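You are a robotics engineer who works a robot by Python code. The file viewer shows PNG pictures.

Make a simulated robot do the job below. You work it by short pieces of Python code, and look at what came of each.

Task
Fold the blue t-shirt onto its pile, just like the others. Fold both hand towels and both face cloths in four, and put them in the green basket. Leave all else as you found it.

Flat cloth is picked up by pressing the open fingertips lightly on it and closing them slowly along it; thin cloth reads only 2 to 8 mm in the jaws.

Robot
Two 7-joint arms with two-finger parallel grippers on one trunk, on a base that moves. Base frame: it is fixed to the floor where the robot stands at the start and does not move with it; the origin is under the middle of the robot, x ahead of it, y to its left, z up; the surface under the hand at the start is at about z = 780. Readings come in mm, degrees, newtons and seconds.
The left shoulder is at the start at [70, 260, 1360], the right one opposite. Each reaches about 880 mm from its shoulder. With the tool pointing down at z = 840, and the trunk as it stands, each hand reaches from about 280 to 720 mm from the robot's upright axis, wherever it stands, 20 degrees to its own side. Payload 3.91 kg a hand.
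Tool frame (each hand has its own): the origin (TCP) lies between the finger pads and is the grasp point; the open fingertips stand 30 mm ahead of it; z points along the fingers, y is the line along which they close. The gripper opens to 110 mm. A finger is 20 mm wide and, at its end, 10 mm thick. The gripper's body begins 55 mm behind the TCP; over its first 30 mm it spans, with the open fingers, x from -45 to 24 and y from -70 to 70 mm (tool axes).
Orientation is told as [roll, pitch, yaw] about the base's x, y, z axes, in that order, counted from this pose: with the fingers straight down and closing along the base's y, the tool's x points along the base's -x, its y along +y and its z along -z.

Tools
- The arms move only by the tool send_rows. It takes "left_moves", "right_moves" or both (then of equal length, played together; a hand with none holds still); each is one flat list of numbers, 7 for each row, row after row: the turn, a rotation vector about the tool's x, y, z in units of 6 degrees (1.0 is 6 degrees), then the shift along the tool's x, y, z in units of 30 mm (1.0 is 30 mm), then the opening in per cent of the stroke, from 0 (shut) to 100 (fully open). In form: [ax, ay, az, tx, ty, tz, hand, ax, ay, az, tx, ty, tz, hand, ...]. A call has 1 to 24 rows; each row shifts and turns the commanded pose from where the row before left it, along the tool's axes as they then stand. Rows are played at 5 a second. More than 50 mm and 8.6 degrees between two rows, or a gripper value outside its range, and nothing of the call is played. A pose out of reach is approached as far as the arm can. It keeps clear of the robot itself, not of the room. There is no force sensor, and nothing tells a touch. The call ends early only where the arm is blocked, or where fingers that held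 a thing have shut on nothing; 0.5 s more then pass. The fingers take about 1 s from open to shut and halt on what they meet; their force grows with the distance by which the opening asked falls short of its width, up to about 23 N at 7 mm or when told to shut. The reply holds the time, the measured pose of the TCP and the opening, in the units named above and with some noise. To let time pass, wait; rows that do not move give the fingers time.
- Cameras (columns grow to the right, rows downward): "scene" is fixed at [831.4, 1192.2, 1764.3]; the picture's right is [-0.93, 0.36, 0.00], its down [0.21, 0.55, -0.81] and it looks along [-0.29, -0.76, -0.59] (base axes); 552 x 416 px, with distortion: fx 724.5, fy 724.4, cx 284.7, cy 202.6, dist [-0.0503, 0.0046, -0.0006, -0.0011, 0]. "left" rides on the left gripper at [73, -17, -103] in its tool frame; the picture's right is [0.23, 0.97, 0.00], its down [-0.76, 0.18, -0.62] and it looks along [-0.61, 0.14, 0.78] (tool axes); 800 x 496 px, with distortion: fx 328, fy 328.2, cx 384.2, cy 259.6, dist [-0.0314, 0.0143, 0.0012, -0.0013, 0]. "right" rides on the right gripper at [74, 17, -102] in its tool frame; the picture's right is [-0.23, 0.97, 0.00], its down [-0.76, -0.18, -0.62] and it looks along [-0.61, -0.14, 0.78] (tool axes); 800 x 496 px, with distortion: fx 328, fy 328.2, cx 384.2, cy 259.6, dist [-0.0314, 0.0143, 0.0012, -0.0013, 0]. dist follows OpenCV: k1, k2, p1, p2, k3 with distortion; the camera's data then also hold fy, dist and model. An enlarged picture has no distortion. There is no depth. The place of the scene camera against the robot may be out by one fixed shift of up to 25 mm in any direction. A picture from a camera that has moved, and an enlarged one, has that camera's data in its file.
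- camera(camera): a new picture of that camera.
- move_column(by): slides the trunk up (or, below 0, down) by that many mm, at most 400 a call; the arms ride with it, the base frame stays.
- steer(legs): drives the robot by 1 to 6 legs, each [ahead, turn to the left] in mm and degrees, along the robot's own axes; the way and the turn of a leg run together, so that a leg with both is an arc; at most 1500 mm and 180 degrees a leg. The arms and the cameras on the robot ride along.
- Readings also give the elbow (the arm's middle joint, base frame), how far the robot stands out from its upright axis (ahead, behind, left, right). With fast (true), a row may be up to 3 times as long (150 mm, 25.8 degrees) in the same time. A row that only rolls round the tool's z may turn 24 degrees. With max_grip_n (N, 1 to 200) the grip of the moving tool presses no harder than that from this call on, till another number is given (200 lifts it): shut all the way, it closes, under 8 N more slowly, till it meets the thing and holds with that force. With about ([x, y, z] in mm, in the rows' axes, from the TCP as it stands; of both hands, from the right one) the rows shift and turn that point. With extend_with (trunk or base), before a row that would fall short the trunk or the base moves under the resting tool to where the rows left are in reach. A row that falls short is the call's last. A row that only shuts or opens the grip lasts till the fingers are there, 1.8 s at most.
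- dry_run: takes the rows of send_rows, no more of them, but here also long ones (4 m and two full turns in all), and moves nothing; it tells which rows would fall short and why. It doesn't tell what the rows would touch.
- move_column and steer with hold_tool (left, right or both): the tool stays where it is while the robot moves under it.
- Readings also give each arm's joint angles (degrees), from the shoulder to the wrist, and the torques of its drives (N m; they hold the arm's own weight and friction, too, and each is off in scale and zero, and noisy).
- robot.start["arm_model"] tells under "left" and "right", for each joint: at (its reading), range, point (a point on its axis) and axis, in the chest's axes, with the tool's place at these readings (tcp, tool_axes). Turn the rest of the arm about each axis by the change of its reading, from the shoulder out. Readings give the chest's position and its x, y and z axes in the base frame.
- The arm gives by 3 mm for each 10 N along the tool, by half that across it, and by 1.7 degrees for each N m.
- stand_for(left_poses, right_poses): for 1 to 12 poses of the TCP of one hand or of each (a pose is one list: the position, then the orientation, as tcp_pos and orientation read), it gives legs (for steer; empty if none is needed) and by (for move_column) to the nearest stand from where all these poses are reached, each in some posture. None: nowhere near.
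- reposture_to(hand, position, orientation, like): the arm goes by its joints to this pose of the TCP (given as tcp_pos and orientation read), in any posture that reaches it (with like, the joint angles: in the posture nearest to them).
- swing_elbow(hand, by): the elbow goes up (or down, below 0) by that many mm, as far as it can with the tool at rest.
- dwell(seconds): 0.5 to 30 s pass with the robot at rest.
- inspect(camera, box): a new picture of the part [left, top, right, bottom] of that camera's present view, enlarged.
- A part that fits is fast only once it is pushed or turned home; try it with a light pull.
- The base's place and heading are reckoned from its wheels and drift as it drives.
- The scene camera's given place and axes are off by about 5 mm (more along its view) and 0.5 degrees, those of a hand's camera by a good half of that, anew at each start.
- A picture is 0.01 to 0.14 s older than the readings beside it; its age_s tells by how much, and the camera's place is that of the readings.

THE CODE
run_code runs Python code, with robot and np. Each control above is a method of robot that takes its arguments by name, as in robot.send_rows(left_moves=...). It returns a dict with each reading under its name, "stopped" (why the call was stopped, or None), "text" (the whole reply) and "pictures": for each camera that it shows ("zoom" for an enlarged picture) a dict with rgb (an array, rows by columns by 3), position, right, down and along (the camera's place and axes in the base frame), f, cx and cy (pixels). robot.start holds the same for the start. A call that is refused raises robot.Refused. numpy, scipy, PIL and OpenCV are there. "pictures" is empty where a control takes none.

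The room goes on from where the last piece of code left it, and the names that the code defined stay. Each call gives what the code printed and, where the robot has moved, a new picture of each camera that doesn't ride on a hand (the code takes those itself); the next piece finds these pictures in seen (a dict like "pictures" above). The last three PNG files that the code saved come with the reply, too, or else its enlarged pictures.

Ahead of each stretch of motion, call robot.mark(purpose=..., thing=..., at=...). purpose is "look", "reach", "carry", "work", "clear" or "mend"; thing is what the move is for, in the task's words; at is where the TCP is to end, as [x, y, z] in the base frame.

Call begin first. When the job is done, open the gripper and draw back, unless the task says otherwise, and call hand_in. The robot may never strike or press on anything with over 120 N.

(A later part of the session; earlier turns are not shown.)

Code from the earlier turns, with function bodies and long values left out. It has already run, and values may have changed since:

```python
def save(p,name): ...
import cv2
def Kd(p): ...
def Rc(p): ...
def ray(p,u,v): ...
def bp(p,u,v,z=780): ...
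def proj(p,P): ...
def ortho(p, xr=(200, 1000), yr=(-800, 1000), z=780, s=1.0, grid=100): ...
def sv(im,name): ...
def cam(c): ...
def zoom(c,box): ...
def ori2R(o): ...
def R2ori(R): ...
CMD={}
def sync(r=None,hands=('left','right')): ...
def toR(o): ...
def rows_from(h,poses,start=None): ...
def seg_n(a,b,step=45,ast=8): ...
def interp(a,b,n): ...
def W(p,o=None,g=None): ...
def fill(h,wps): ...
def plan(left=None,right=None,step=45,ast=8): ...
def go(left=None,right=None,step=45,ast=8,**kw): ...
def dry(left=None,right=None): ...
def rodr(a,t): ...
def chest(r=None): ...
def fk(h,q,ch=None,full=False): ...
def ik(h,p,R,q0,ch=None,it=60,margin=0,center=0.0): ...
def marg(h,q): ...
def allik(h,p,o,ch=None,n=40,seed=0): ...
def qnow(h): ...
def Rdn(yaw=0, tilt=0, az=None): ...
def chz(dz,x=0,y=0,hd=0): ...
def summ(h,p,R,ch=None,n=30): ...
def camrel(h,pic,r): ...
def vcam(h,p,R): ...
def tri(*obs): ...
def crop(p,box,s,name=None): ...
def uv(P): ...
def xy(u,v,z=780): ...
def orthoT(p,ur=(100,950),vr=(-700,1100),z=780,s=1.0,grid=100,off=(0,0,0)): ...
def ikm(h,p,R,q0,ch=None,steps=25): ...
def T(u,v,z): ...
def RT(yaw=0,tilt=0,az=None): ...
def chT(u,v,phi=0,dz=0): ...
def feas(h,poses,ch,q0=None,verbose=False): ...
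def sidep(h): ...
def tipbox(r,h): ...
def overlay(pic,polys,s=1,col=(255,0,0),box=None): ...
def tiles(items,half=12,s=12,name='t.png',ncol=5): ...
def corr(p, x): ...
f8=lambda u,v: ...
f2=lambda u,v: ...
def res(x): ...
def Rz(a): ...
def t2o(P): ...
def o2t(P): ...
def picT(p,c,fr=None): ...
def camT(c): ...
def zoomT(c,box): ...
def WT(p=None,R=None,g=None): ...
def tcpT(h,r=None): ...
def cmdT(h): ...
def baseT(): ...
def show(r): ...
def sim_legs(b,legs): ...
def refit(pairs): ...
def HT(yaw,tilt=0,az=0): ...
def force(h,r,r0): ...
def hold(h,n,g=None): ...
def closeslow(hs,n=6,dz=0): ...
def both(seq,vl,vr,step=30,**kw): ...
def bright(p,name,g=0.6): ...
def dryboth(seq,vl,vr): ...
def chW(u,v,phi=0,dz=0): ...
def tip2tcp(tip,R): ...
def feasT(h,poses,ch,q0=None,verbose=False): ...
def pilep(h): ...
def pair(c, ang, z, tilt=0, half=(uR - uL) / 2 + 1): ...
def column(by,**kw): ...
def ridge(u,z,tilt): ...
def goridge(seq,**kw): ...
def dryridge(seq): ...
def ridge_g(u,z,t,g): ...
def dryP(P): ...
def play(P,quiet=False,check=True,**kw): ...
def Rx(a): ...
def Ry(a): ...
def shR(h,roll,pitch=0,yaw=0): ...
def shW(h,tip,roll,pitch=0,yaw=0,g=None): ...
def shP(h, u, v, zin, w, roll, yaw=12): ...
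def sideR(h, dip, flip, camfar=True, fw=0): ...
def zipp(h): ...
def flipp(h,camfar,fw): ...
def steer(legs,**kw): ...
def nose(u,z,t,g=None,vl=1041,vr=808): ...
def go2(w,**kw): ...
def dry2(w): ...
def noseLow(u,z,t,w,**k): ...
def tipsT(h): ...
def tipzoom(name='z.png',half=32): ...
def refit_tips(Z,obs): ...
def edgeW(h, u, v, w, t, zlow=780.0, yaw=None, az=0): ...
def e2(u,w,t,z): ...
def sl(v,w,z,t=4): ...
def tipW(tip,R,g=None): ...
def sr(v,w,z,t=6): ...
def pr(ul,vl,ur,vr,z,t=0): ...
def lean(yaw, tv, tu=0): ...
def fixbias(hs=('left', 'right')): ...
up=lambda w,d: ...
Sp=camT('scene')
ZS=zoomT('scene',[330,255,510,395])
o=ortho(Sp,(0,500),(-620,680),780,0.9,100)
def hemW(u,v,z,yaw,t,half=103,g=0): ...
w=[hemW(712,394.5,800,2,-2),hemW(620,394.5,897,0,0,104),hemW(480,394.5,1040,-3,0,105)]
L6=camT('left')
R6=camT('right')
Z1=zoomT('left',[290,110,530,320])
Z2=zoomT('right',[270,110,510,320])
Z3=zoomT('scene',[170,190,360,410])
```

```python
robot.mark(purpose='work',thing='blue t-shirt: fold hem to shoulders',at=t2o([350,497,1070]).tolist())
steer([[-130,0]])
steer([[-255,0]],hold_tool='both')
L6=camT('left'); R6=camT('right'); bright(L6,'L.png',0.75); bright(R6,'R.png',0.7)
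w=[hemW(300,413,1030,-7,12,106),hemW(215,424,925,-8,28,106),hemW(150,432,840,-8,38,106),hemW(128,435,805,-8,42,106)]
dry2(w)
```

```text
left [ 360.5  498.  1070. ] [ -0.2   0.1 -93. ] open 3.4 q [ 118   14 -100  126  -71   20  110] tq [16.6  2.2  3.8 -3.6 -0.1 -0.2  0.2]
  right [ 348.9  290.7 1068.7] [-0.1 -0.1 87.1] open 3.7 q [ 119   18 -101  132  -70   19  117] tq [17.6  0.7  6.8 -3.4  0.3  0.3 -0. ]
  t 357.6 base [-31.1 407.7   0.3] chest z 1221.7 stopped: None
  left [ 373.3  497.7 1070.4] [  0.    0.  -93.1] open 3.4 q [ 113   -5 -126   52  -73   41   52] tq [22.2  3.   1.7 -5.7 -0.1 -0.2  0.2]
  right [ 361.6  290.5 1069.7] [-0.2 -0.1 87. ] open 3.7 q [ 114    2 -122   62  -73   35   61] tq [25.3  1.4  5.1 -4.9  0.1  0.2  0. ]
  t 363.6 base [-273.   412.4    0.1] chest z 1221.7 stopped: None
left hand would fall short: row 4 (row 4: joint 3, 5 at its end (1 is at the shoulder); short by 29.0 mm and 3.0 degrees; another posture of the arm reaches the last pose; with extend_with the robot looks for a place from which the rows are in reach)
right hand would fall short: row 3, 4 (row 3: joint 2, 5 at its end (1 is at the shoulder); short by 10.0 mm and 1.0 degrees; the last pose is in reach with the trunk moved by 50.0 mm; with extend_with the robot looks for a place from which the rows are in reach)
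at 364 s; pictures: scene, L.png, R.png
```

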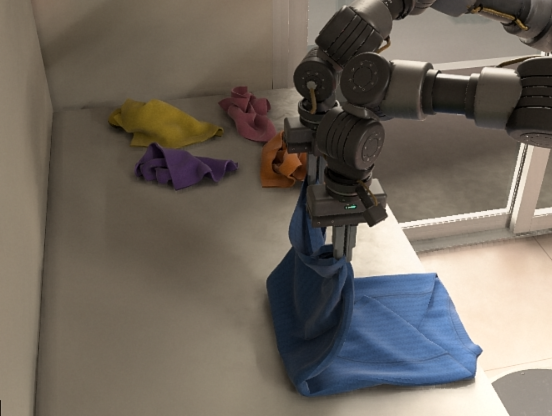

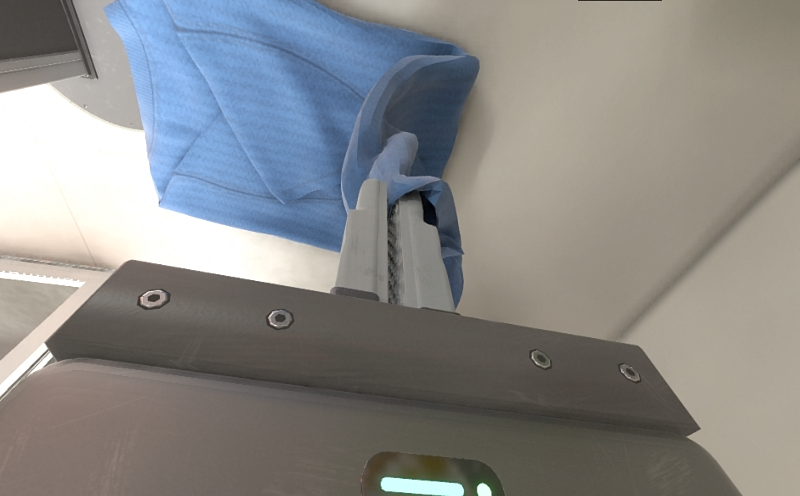

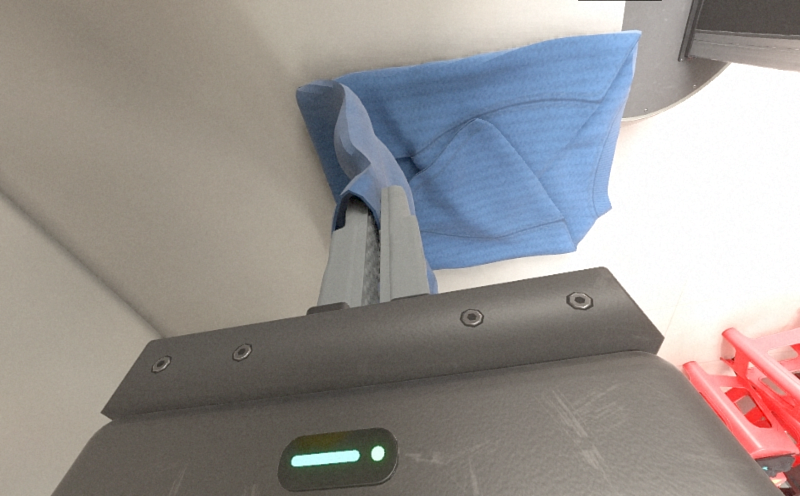

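```python
Sp=camT('scene')
sv(np.hstack([ortho(L6,(40,540),(220,620),787,1.1,50),ortho(R6,(40,540),(220,620),787,1.1,50),ortho(Sp,(40,540),(220,620),787,1.1,50)]),'o.png')
for t in (26,30,34):
    w=[hemW(300,413,1030,-7,10,106),hemW(215,424,925,-8,20,106),hemW(150,432,840,-8,t-3,106),hemW(120,436,805,-8,t,106)]
    dry2(w)
```

```text
every row is in reach
every row is in reach
right hand would fall short: row 4 (row 4: joint 2, 5 at its end (1 is at the shoulder); short by 13.0 mm and 1.0 degrees; the last pose is in reach with the trunk moved by 100.0 mm; with extend_with the robot looks for a place from which the rows are in reach)
at 364 s; pictures: scene, o.png
```

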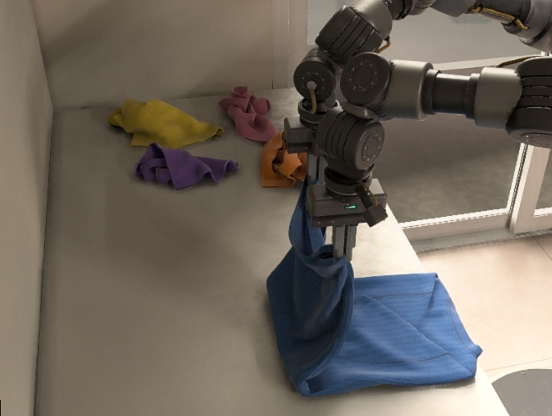

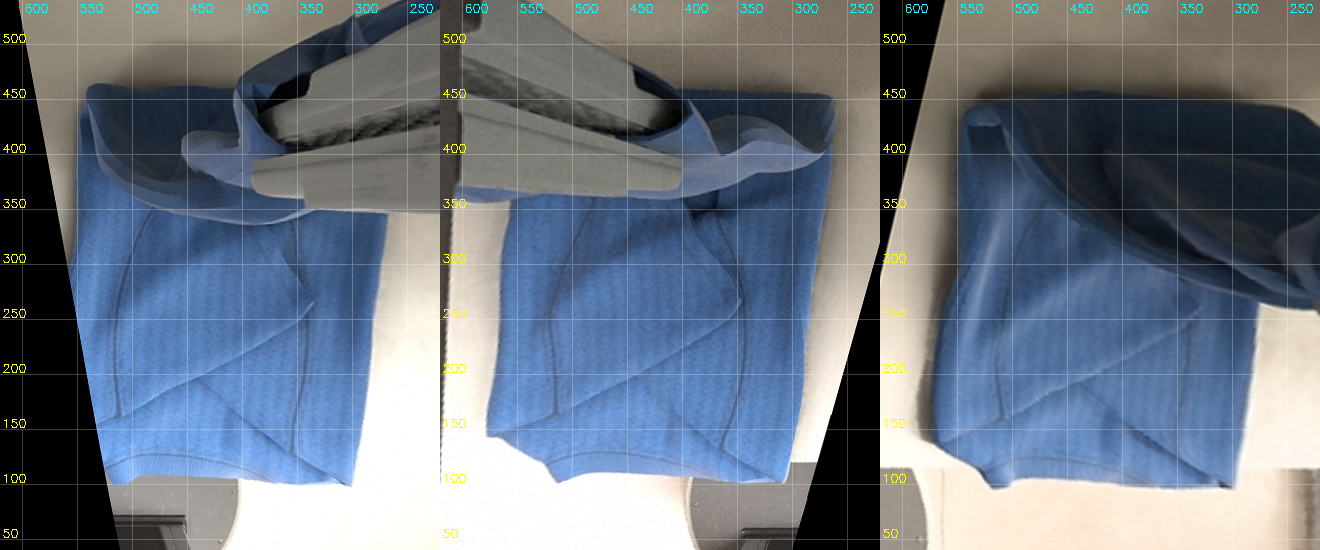

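```python
robot.mark(purpose='work',thing='blue t-shirt: fold hem to shoulders',at=t2o([150,539,835]).tolist())
w=[hemW(300,413,1030,-7,10,106),hemW(222,422,930,-8,20,107),hemW(168,430,848,-8,28,108),hemW(148,432.5,808,-8,31,108)]
r=go2(w,step=[28,28,24,14])
L6=camT('left'); R6=camT('right'); bright(L6,'L.png',0.8); bright(R6,'R.png',0.75)
Z3=zoomT('scene',[250,230,530,416]); bright(Z3,'ZS.png',0.7)
```

```text
left [147.4 542.2 833.2] [ 30.7  -0.2 -97.7] open 3.1 q [  88    8 -129  128  -72  -54  114] tq [16.8  0.9  2.4  0.9 -0.4 -0.7  0.2]
  right [117.8 327.8 833.6] [-30.9   0.2  82. ] open 3.7 q [  93  -18 -136  125  -78  -39  156] tq [17.3  0.7  4.4  0.9 -0.8 -0.1 -0. ]
  t 368.5 base [-272.9  412.4    0.1] chest z 1222.3 stopped: None
at 369 s; pictures: scene, L.png, R.png, ZS.png
```

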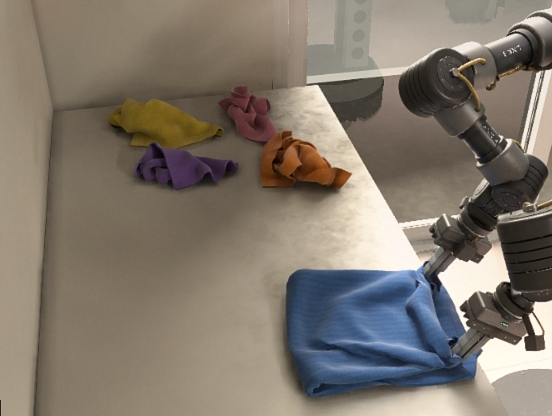

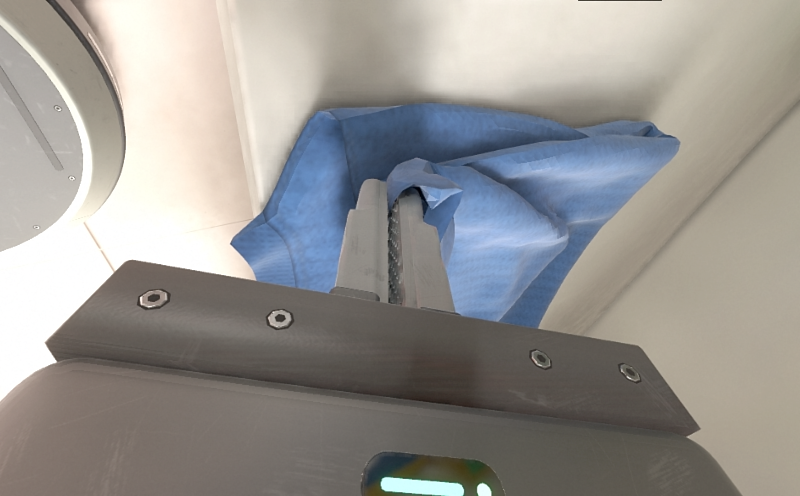

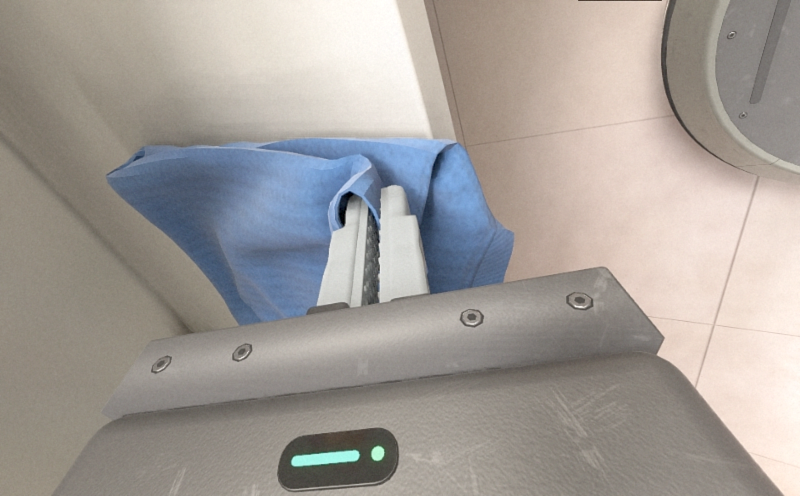

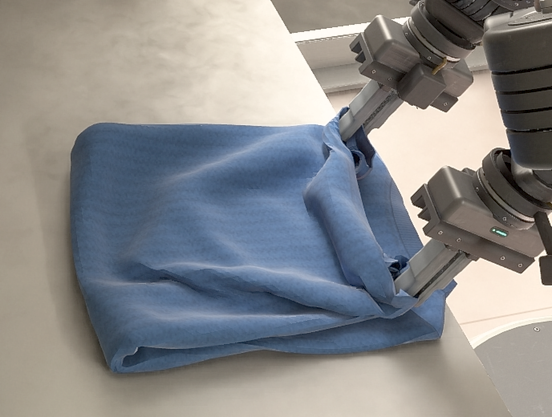

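```python
w=[hemW(146,433,822,-8,30,120),hemW(138,434,818,-8,29,133),hemW(136,434,808,-8,29,133)]
r=go2(w,step=[10,8,8])
L6=camT('left'); R6=camT('right'); bright(L6,'L.png',0.8); bright(R6,'R.png',0.75)
Z3=zoomT('scene',[250,230,530,416]); bright(Z3,'ZS.png',0.7)
```

```text
left [140.1 568.4 834.3] [ 29.   -0.2 -97.8] open 3.1 q [  88   14 -130  131  -69  -54  110] tq [16.2  0.2  1.9  0.7 -0.7 -0.6  0.3]
  right [103.4 304.2 834.8] [-29.2  -0.1  82.1] open 3.7 q [  92  -16 -138  130  -79  -41  160] tq [17.1  0.5  3.9  1.4 -0.7  0.3 -0.1]
  t 370.3 base [-272.9  412.4    0.1] chest z 1222.0 stopped: None
at 373 s; pictures: scene, L.png, R.png, ZS.png
```

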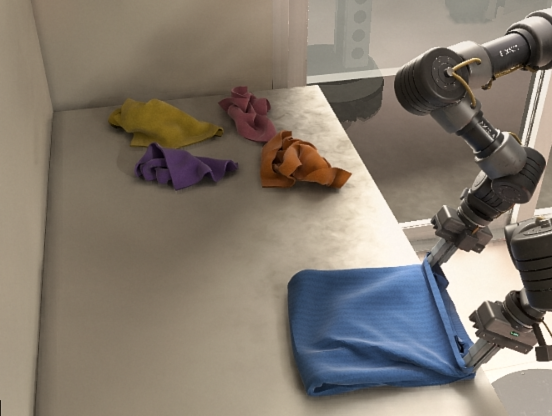

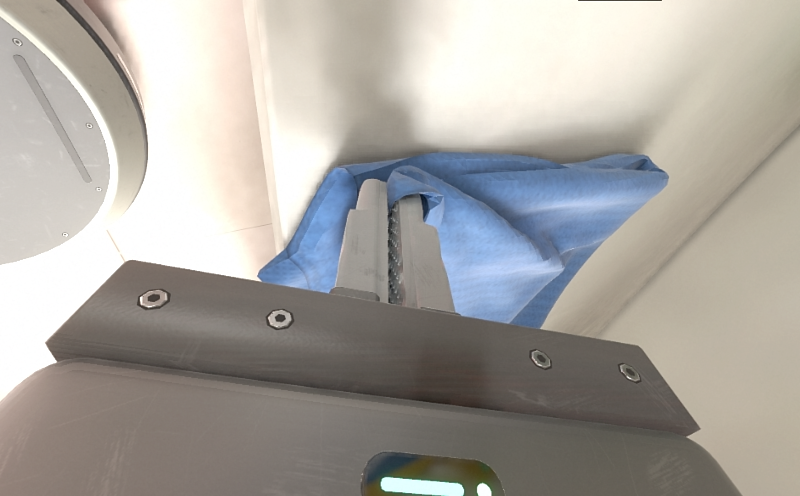

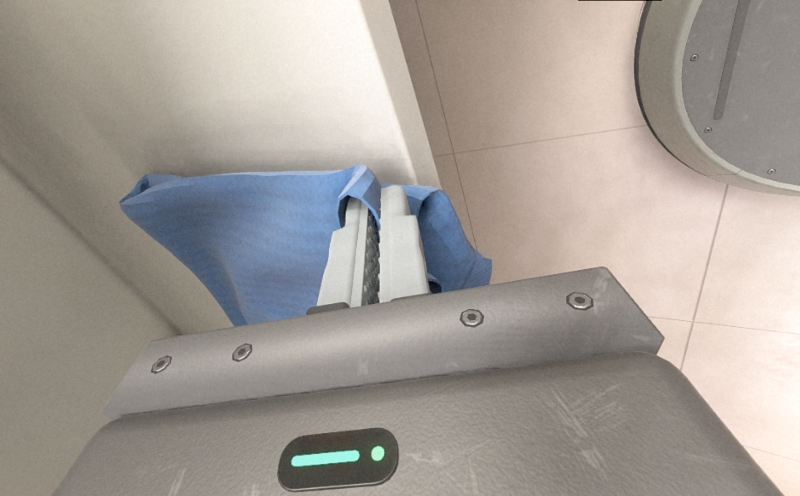

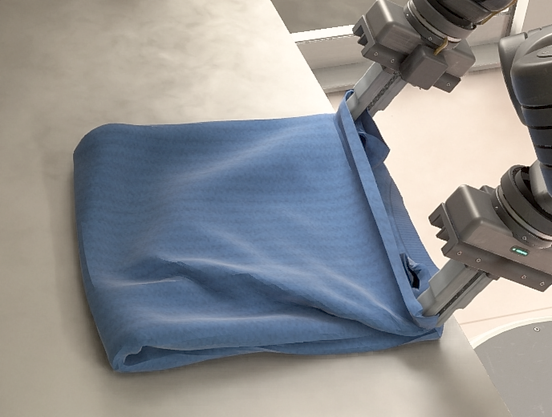

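```python
robot.mark(purpose='clear',thing='blue t-shirt',at=t2o([70,575,900]).tolist())
w=[hemW(132,434.5,808,-8,29,133,12),hemW(128,435,809,-8,28,133,15),hemW(100,439,816,-8,24,133,15),hemW(85,441,865,-8,15,133,15)]
r=go2(w,step=[3,3,10,30])
L6=camT('left'); R6=camT('right'); bright(L6,'L.png',0.8); bright(R6,'R.png',0.75)
Z3=zoomT('scene',[250,230,530,416]); bright(Z3,'ZS.png',0.7)
```

```text
left [ 95.8 574.4 894.2] [ 15.    0.  -97.9] open 16.3 q [  99   15 -124  141  -68  -32  114] tq [16.2 -0.1  2.5  0.3 -0.3 -0.4  0.2]
  right [ 58.5 309.6 893.4] [-14.8  -0.1  82.2] open 17.3 q [ 102   -8 -124  140  -70  -26  152] tq [16.9  1.8  4.5 -0.1 -0.4 -0.1 -0.1]
  t 377.0 base [-272.9  412.4    0.1] chest z 1220.7 stopped: None
at 377 s; pictures: scene, L.png, R.png, ZS.png
```

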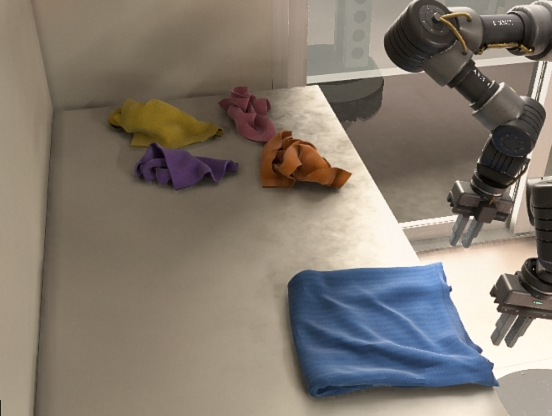

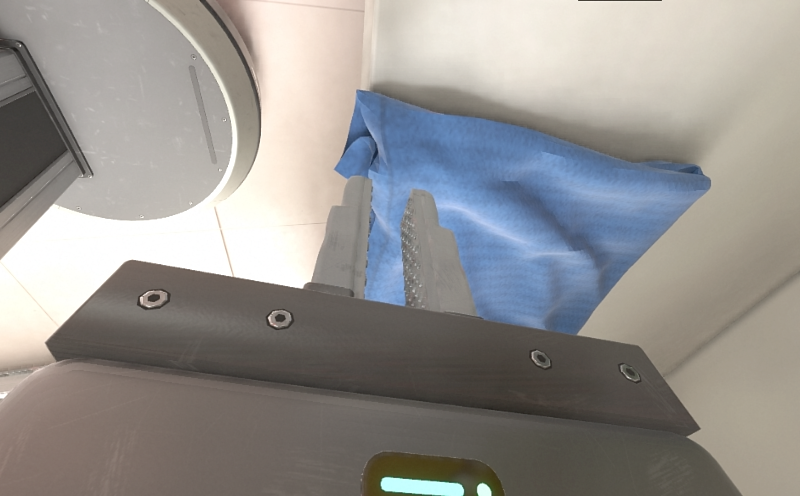

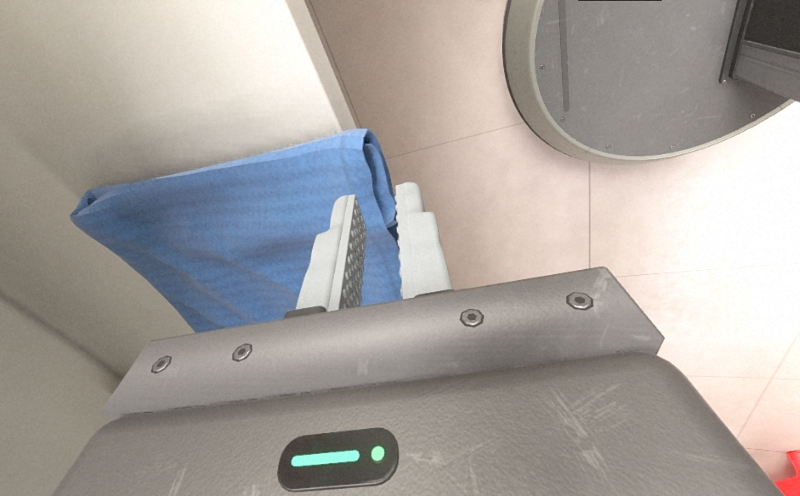

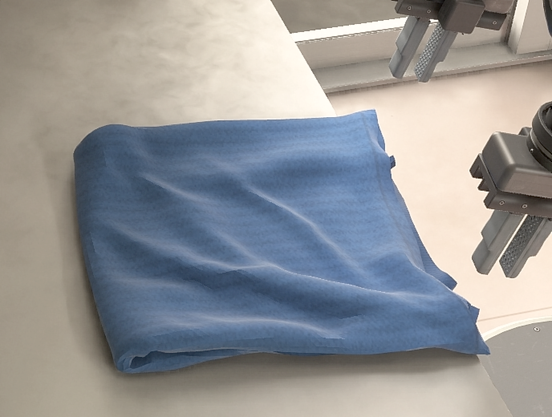

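```python
Sp=camT('scene')
sv(np.hstack([ortho(L6,(40,500),(240,640),792,1.1,50),ortho(R6,(40,500),(240,640),792,1.1,50),ortho(Z3,(40,500),(240,640),792,1.1,50)]),'o.png')
print('L corner',tri((L6,358,92),(Z3,490,352)),'R corner',tri((R6,364,130),(Z3,374,110)),'fold L',tri((L6,710,183),(Z3,118,362)),'fold R',tri((R6,72,215),(Z3,76,150)))
```

```text
L corner (array([103.5, 599.9, 789.8]), [0.8, 0.8]) R corner (array([ 83.4, 287.4, 803.8]), [2.1, 2.1]) fold L (array([427.7, 544.6, 804.6]), [3.4, 3.4]) fold R (array([402.5, 278.5, 807.7]), [3.0, 3.0])
at 377 s; pictures: o.png
```

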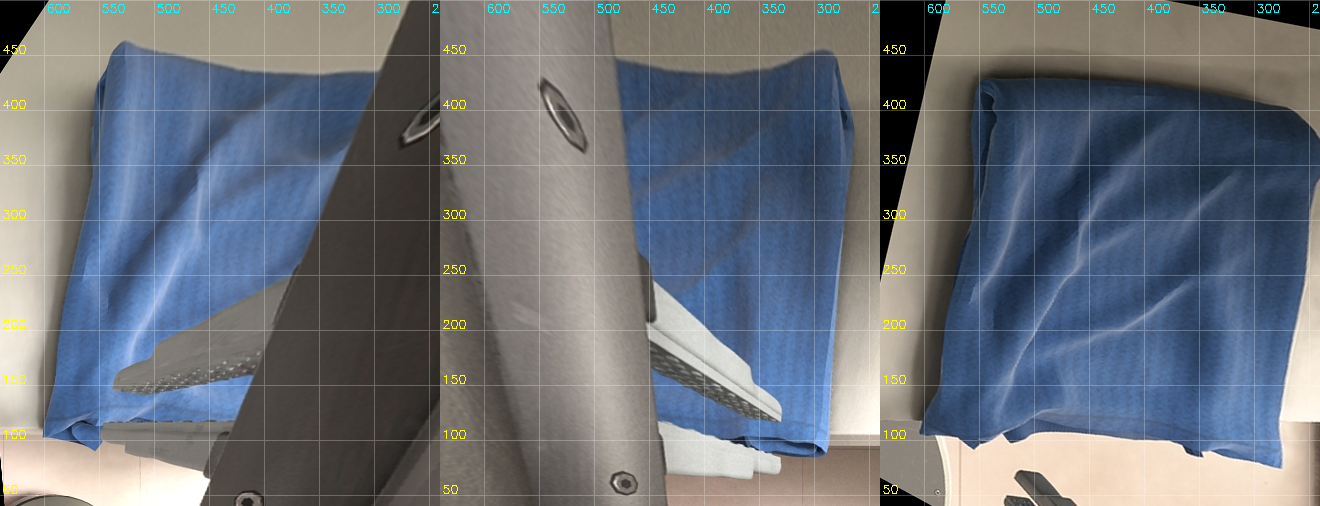

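```python
robot.mark(purpose='work',thing='blue t-shirt: slide to the table edge',at=t2o([171,536,819]).tolist())
def prs(pl,pr_,z,yaw,g=0): return tipW([*pl,z],HT(-90+yaw),g),tipW([*pr_,z],HT(90+yaw),g)
r=go2([prs((215,525),(190,322),850,-8,0),prs((238,523),(211,322),812,-8,0)],step=[35,25],quiet=True); r0=r
r=go2([prs((238,523),(211,322),788,-8,0)],step=8)
print(force('left',r,r0),force('right',r,r0),tcpT('left'),tcpT('right'))
```

```text
left [238.  523.7 819.5] [  0.2   0.2 -98. ] open 0.0 q [  90   10 -122   91  -58    0   72] tq [19.1 -0.5  3.1 -1.6 -0.  -0.1  0.2]
  right [211.5 322.1 818.8] [-0.2 -0.1 82. ] open 0.0 q [  92    7 -124   95  -56   -1   95] tq [20.2  0.2  5.7 -0.   0.3  0.3  0.1]
  t 380.3 base [-272.9  412.4    0.1] chest z 1222.2 stopped: None
[-1.1 -0.4 -2.4] [-2.2 -0.5 -3. ] [238.  523.7 819.5] [211.5 322.1 818.8]
at 380 s; pictures: scene
```

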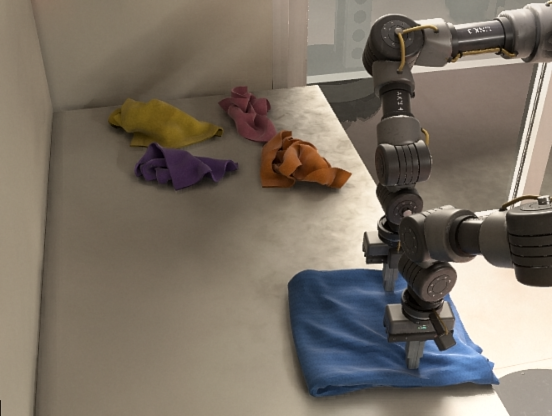

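```python
r=go2([prs((236,523.3),(210,322.3),787.2,-7.8,0),prs((172,534),(171,331),787.2,0,0)],step=[5,14])
L6=camT('left'); R6=camT('right'); bright(L6,'L.png',0.8); bright(R6,'R.png',0.75)
Z3=zoomT('scene',[290,230,552,416]); bright(Z3,'ZS.png',0.7)
```

```text
left [172.5 534.3 818.7] [  0.5   0.1 -90.1] open 0.0 q [  89   14 -120  106  -61   -9   90] tq [16.3 -0.2  2.6 -0.2 -0.   0.   0.2]
  right [172.7 331.4 818.7] [-0.1  0.1 90.1] open 0.0 q [  92    5 -125  102  -56   -5   95] tq [18.1 -1.   5.3 -1.   0.4  0.4 -0. ]
  t 382.1 base [-272.9  412.4    0.1] chest z 1223.3 stopped: None
at 383 s; pictures: scene, L.png, R.png, ZS.png
```

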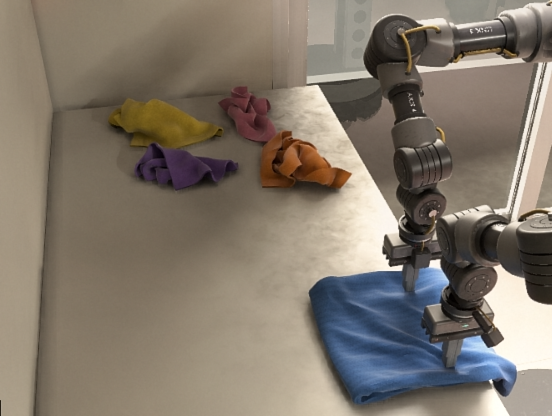

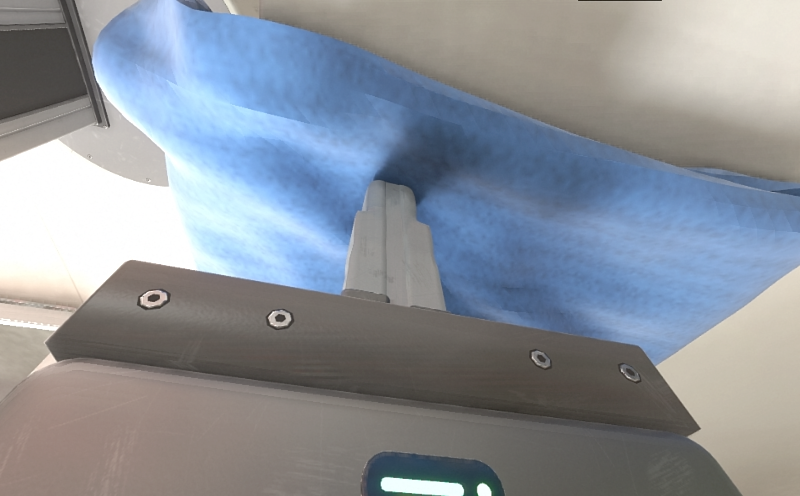

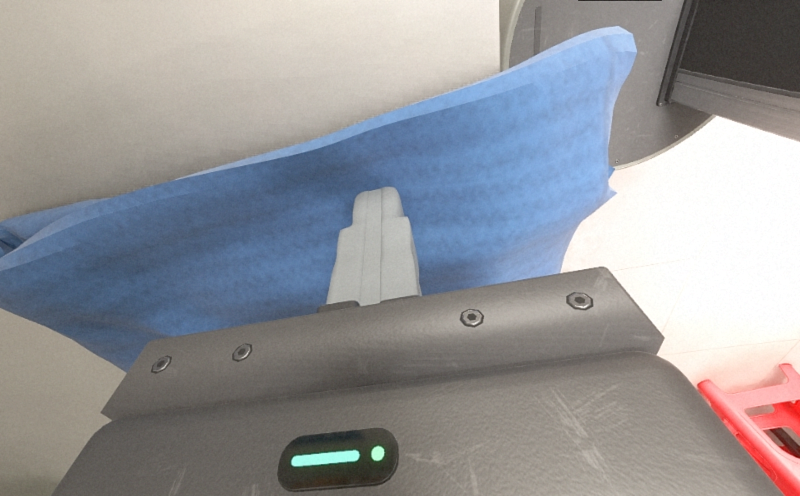

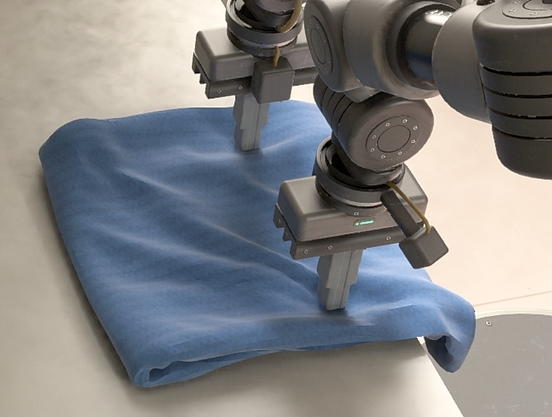

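```python
def sides(u,z,flip,dip=30,fw=0,vl=525,vr=340,g=None,ur=None):
    return tipW([u,vl,z],sideR('left',dip,flip,True,fw),g),tipW([u if ur is None else ur,vr,z],sideR('right',dip,flip,True,fw),g)
pre=[prs((165,560),(165,305),850,0,20),
     (tipW([110,610,850],Rx(-30)@HT(-140),45),tipW([110,255,850],Rx(30)@HT(140),45)),
     sides(82,825,-20,30,10,625,240,50)]
dry2(pre+[sides(82,780,-20,30,10),sides(200,950,60,25,5),sides(330,1120,90,20,0)])
dry2(pre+[sides(82,780,-20,30,10),sides(200,950,60,25,5),sides(330,1120,90,20,0),sides(330,950,150,25,0),sides(380,850,180,25,0)]);
```

```text
every row is in reach
every row is in reach
at 383 s; pictures: scene
```

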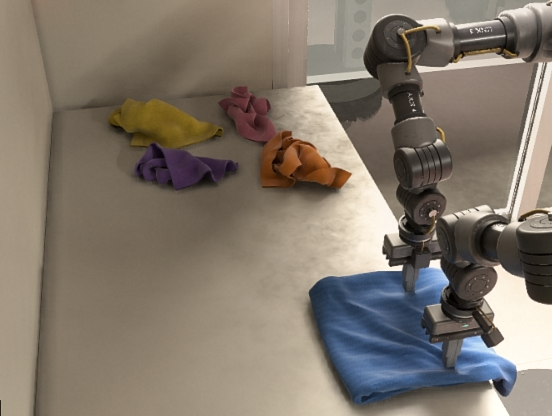

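```python
robot.mark(purpose='reach',thing='blue t-shirt collar-end corners',at=t2o([78,650,840]).tolist())
r=go2([prs((170,537),(170,328),815,0,5)]+pre,step=[25,35,40,40])
L7=camT('left'); R7=camT('right'); bright(L7,'L.png',0.8); bright(R7,'R.png',0.75)
Z7=zoomT('scene',[290,230,552,416]); bright(Z7,'ZS.png',0.7)
```

```text
left [ 76.7 651.4 839.8] [ 58.4  17.3 180. ] open 55.1 q [  66   70 -119  119   -2   14  -68] tq [10.6  7.5  2.9  2.7  1.2  0.3  0.2]
  right [ 78.1 214.  839.6] [-58.6  17.6 180. ] open 55.1 q [  67   63 -123  122    3    6  -66] tq [12.2  4.8  5.8  3.7  1.4  0.8  0. ]
  t 388.0 base [-272.9  412.4    0.1] chest z 1222.8 stopped: None
at 388 s; pictures: scene, L.png, R.png, ZS.png
```

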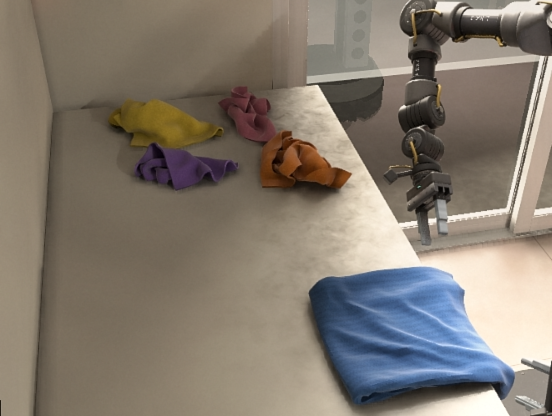

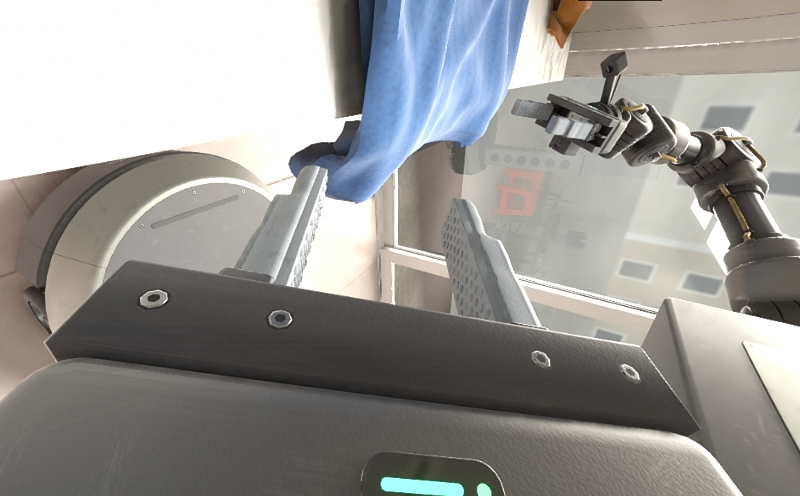

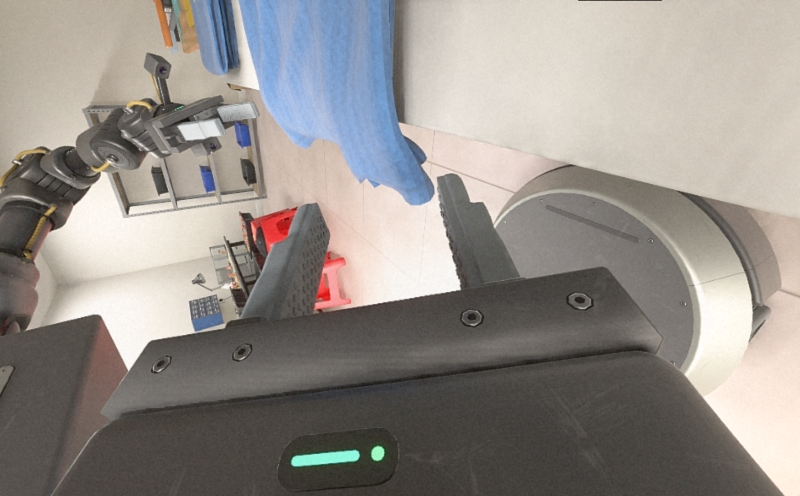

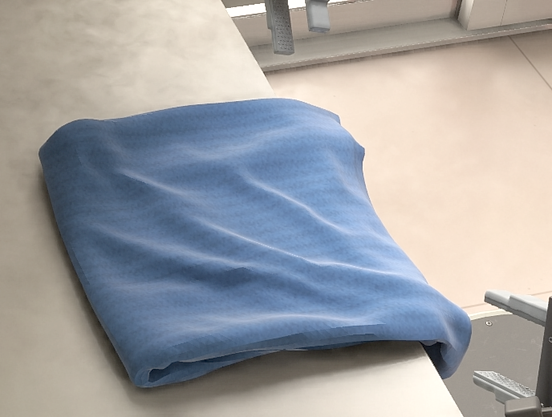

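```python
ZA=zoomT('left',[240,60,480,220]); ZB=zoomT('right',[280,60,520,220]); ZC=zoomT('scene',[440,320,552,416])
def marks(Z,pts,gamma=0.8):
    im=(255*(np.asarray(Z['rgb'])/255.)**gamma).astype('uint8').copy()
    for q in pts:
        x,y=proj(Z,np.array([q],float))[0]
        if np.isfinite(x): cv2.circle(im,(int(x),int(y)),2,(255,0,0),-1); cv2.putText(im,'%d,%d'%(q[0],q[2]),(int(x)+3,int(y)-3),cv2.FONT_HERSHEY_SIMPLEX,.35,(200,0,0),1)
    return im
gr=lambda v:[(u,v,z) for u in (50,70,90,110) for z in (740,760,780,800)]
sv(marks(ZA,gr(572)),'ZL.png'); sv(marks(ZB,gr(295)),'ZR.png'); sv(marks(ZC,gr(572),0.65),'ZS.png')
```

```text
at 388 s; pictures: ZL.png, ZR.png, ZS.png
```

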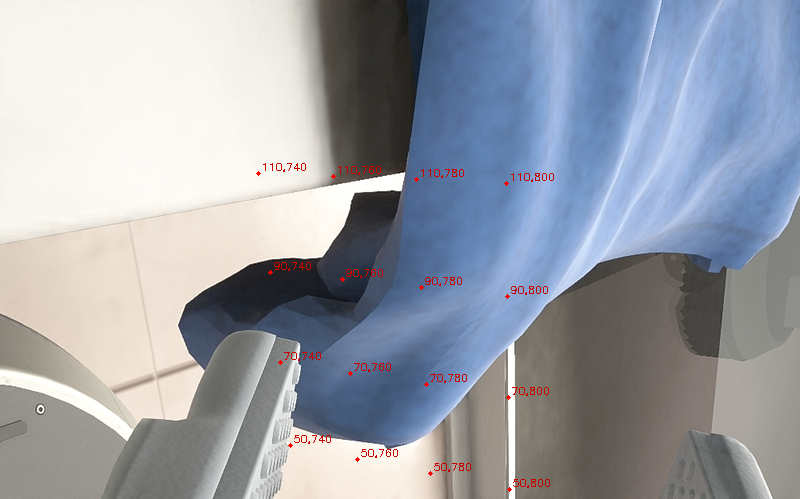

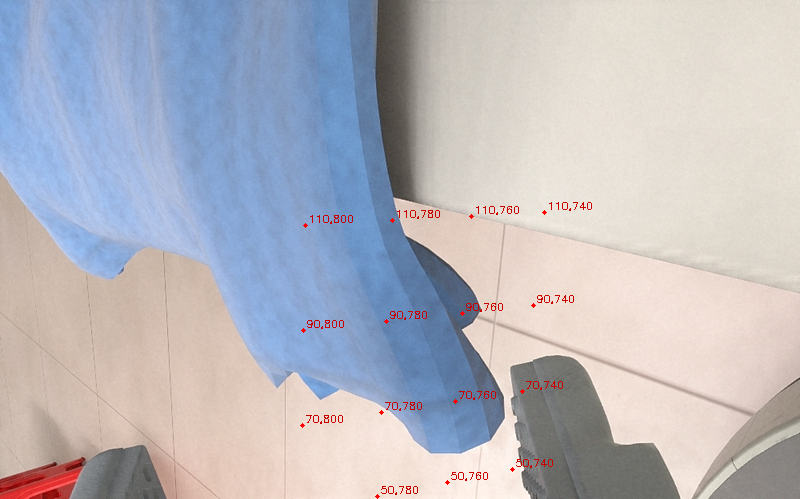

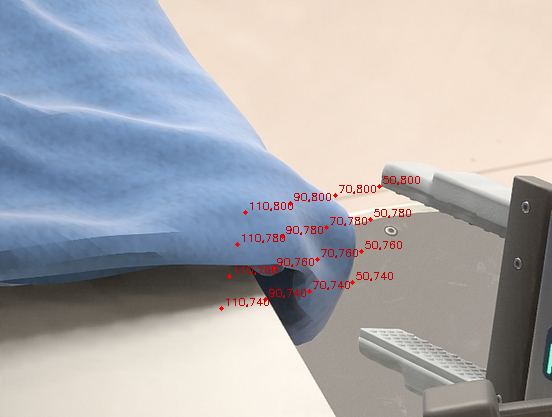

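```python
def hull(h,tip,R,w):
    tcp=tip2tcp(tip,R);P=[]
    for s in (-1,1):
        for x in (-10,0,10):
            for zz,th in ((30,10),(10,12),(-10,16),(-30,20),(-55,24)):
                P+= [[x,s*w/2,zz],[x,s*(w/2+th),zz]]
    for x in np.linspace(-45,24,6):
        for y in np.linspace(-70,70,15):
            for zz in (-55,-70,-85): P.append([x,y,zz])
    for x in (-55,0,45):
        for y in (-55,0,55):
            for zz in (-100,-140,-180): P.append([x*.85,y*.85,zz])
    cy=-17 if h=='left' else 17
    for dx in (-20,20):
        for dy in (-20,20):
            for dz in (-30,5): P.append([73+dx,cy+dy,-103+dz])
    return tcp+np.array(P,float)@R.T
def tclear(h,tip,R,w,zb=745,ue=110):
    P=hull(h,tip,R,w);du=ue-P[:,0];dz=np.maximum(P[:,2]-780,zb-P[:,2])
    d=np.where((du>0)&(dz>0),np.hypot(du,dz),np.maximum(du,dz));return round(float(d.min()),1)
for fw in (10,20,30):
    for dip in (30,15):
        print(fw,dip,[tclear('left',[75,635,770],sideR('left',dip,f,True,fw),70) for f in (0,-20,-40)],[tclear('left',[85,530,775],sideR('left',dip,f,True,fw),60) for f in (0,-20,-40)])
```

```text
10 30 [22.0, 7.0, -0.6] [17.8, -3.0, -5.8]
10 15 [-12.6, 7.0, -10.1] [-7.6, -1.2, -16.0]
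20 30 [22.0, 20.0, 5.4] [20.7, 9.2, -2.2]
20 15 [-6.8, 17.9, 3.7] [-7.6, 7.0, -4.2]
30 30 [26.9, 23.9, 10.3] [22.8, 13.6, 2.2]
30 15 [21.1, 20.6, 7.3] [11.1, 9.9, -0.8]
at 388 s; pictures: none, as the robot has not moved
```

```python
r=go2([sides(72,762,-15,28,22,632,243,65)],step=25)
L8=camT('left'); R8=camT('right')
ZA2=zoomT('left',[260,60,540,250]); ZB2=zoomT('right',[260,60,540,250])
sv(marks(ZA2,gr(572),0.6),'ZL.png'); sv(marks(ZB2,gr(295),0.6),'ZR.png'); bright(L8,'L.png',0.7)
```

```text
left [ 62.1 657.5 776.1] [  61.2   13.1 -165.1] open 71.4 q [  51   66 -121  113   18   10  -65] tq [ 9.1 12.2  1.7  3.4  1.1  0.3  0.2]
  right [ 62.7 218.2 775.7] [-61.1  13.3 165.1] open 71.1 q [  50   59 -121  116   20    0  -66] tq [ 9.8  6.8  4.   3.8  1.5  0.8 -0.1]
  t 389.1 base [-272.9  412.4    0.1] chest z 1221.6 stopped: None
at 389 s; pictures: scene, ZL.png, ZR.png, L.png
```

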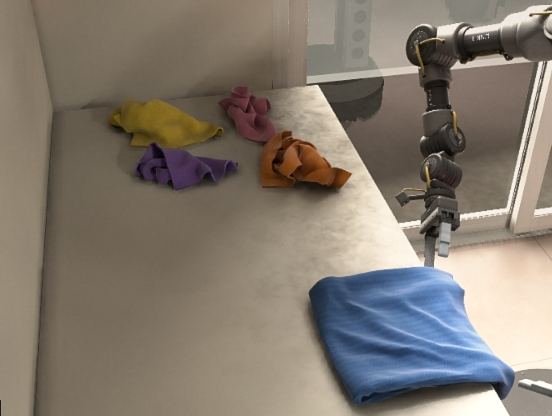

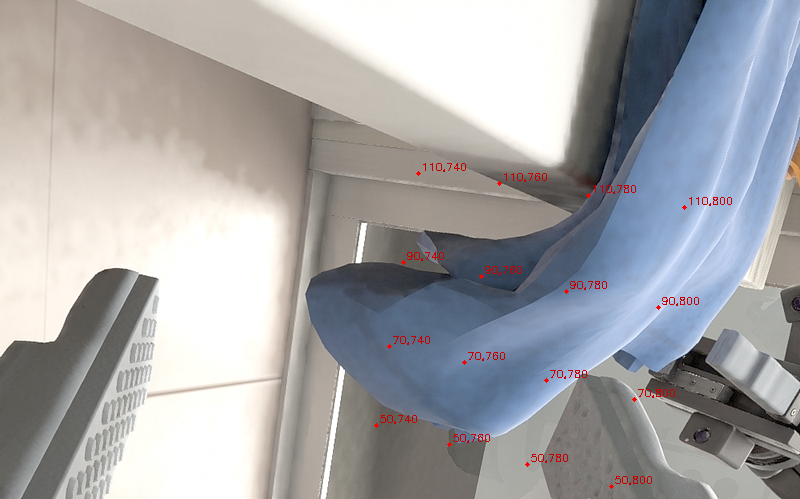

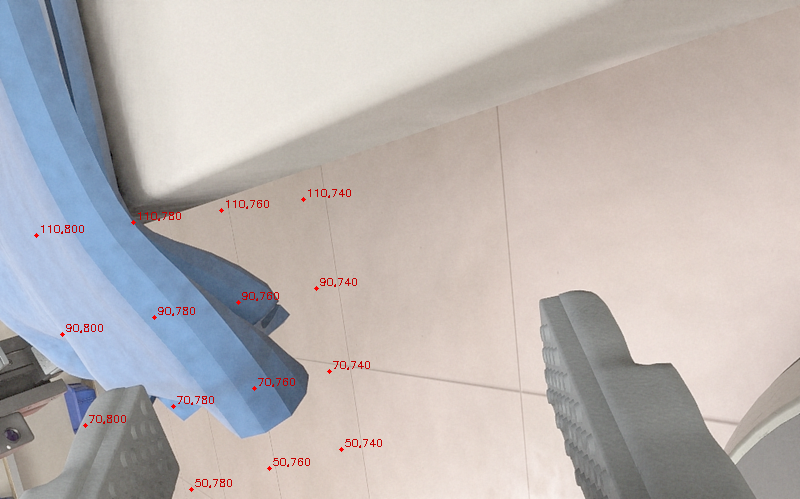

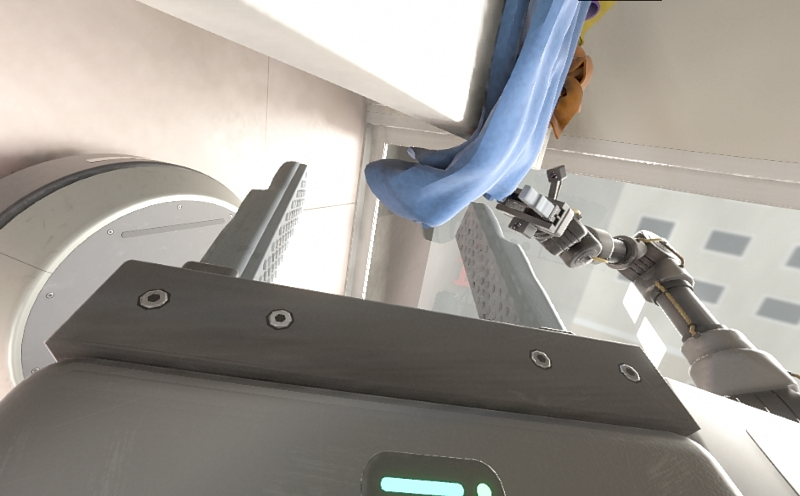

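```python
for n,a,b in (('L collar',(ZA,355,192),(ZA2,420,235)),('L hem',(ZA,180,325),(ZA2,307,290)),('L kink',(ZA,355,312),(ZA2,515,292)),('L top',(ZA,392,447),(ZA2,492,432)),('L x',(ZA,292,297),(ZA2,440,278)),
              ('R1',(ZB,503,400),(ZB2,308,378)),('R2',(ZB,490,442),(ZB2,288,415)),('R3',(ZB,430,452),(ZB2,243,437)),('Rcollar',(ZB,478,315),(ZB2,290,315)),('Rk',(ZB,460,332),(ZB2,268,335))):
    print(n,tri(a,b))
print('edge',[bp(ZA2,x,y,780).round() for x,y in ((240,0),(400,90),(560,165))],[bp(ZB2,x,y,780).round() for x,y in ((640,0),(400,100),(200,185))])
ZD=zoomT('left',[390,90,510,200]); ZE=zoomT('right',[280,110,400,230]); bright(ZD,'ZL.png',0.55); bright(ZE,'ZR.png',0.6)
```

```text
L collar (array([ 97.8, 505.9, 714.7]), [0.4, 0.4])
L hem (array([ 79.9, 584.1, 722. ]), [0.6, 0.6])
L kink (array([ 87.8, 585.5, 772.8]), [0.7, 0.7])
L top (array([ 55.3, 572.9, 770.4]), [0.4, 0.4])
L x (array([ 88. , 581.8, 753.9]), [0.3, 0.3])
R1 (array([ 69.5, 293.4, 746.9]), [0.4, 0.4])
R2 (array([ 63.7, 284.1, 757.2]), [0.4, 0.4])
R3 (array([ 58.6, 296. , 765. ]), [0.4, 0.4])
Rcollar (array([ 83.4, 315.5, 739.6]), [0.1, 0.1])
Rk (array([ 80.3, 311.9, 747.8]), [0.7, 0.7])
edge [array([111., 703., 780.]), array([110., 671., 780.]), array([112., 599., 780.])] [array([113., 149., 780.]), array([112., 180., 780.]), array([112., 245., 780.])]
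at 389 s; pictures: ZL.png, ZR.png
```

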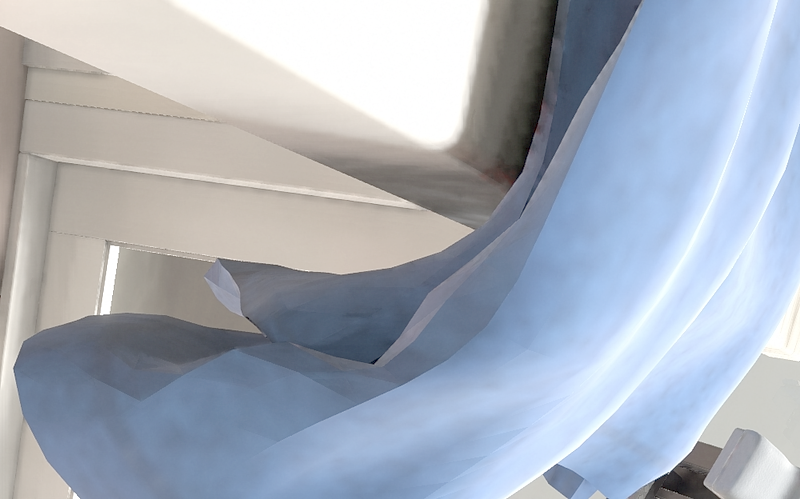

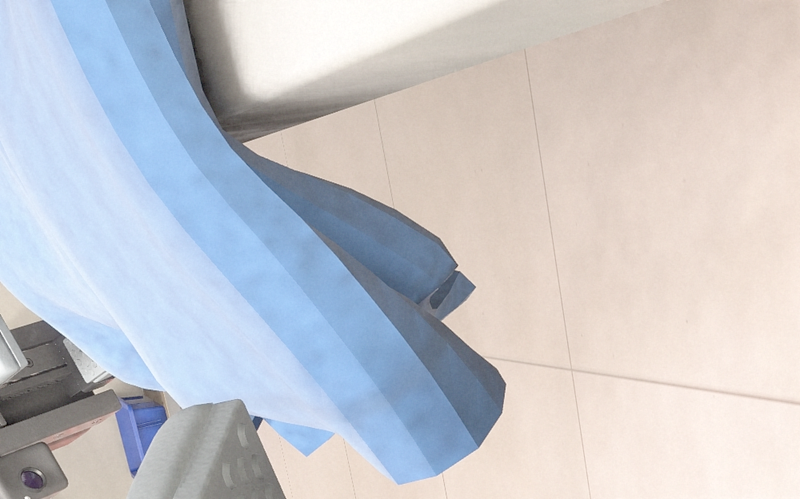

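```python
robot.mark(purpose='mend',thing='blue t-shirt: overhang',at=t2o([185,549,817]).tolist())
w=[sides(75,835,-8,38,12,625,250,30),sides(160,825,0,52,0,535,335,0),sides(165,806,0,52,0,528,340,0)]
print([tclear('left',[u,v,z],sideR('left',d,f,True,fw),g) for u,v,z,d,f,fw,g in ((75,625,835,38,-8,12,33),(165,528,793,52,0,0,0))])
r=go2(w,step=[35,35,15],quiet=True); r0=r
r=go2([sides(165,792.5,0,52,0,528,340,0)],step=7,quiet=True)
print(force('left',r,r0),force('right',r,r0),tcpT('left'),tcpT('right'),CMD['left'][0][2],CMD['right'][0][2])
```

```text
[43.3, 6.8]
[-0.1 -0.1 -2.8] [ 0.3  0.7 -4.5] [165.5 547.3 817.5] [165.7 321.8 817.6] 816.1403226082017 816.1403226082017
at 393 s; pictures: scene
```

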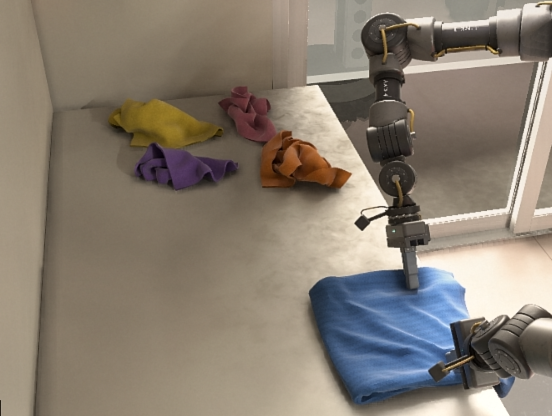

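```python
r=go2([sides(185,792.2,0,52,0,528,340,0,ur=181)],step=7,quiet=True)
robot.mark(purpose='reach',thing='blue t-shirt collar-end corners',at=t2o([75,645,800]).tolist())
r=go2([sides(183,825,0,52,0,535,335,0,ur=180),sides(85,830,-8,38,12,620,252,40),sides(78,788,-15,28,18,622,250,52)],step=[20,35,25])
ZA3=zoomT('left',[260,60,540,250]); ZB3=zoomT('right',[260,60,540,250])
sv(marks(ZA3,gr(570),0.6),'ZL.png'); sv(marks(ZB3,gr(305),0.6),'ZR.png')
Z7=zoomT('scene',[290,230,552,416]); bright(Z7,'ZS.png',0.7)
```

```text
left [ 69.9 648.9 801.6] [  61.3   13.3 -169.1] open 57.1 q [  55   67 -119  116   11   11  -64] tq [ 9.7 10.2  2.4  3.4  1.1  0.3  0.2]
  right [ 70.8 224.5 801.8] [-61.   13.3 169.2] open 56.8 q [  55   60 -121  119   14    1  -64] tq [10.   5.7  5.3  3.7  1.6  0.9 -0.1]
  t 396.5 base [-272.9  412.4    0.1] chest z 1221.7 stopped: None
at 397 s; pictures: scene, ZL.png, ZR.png, ZS.png
```

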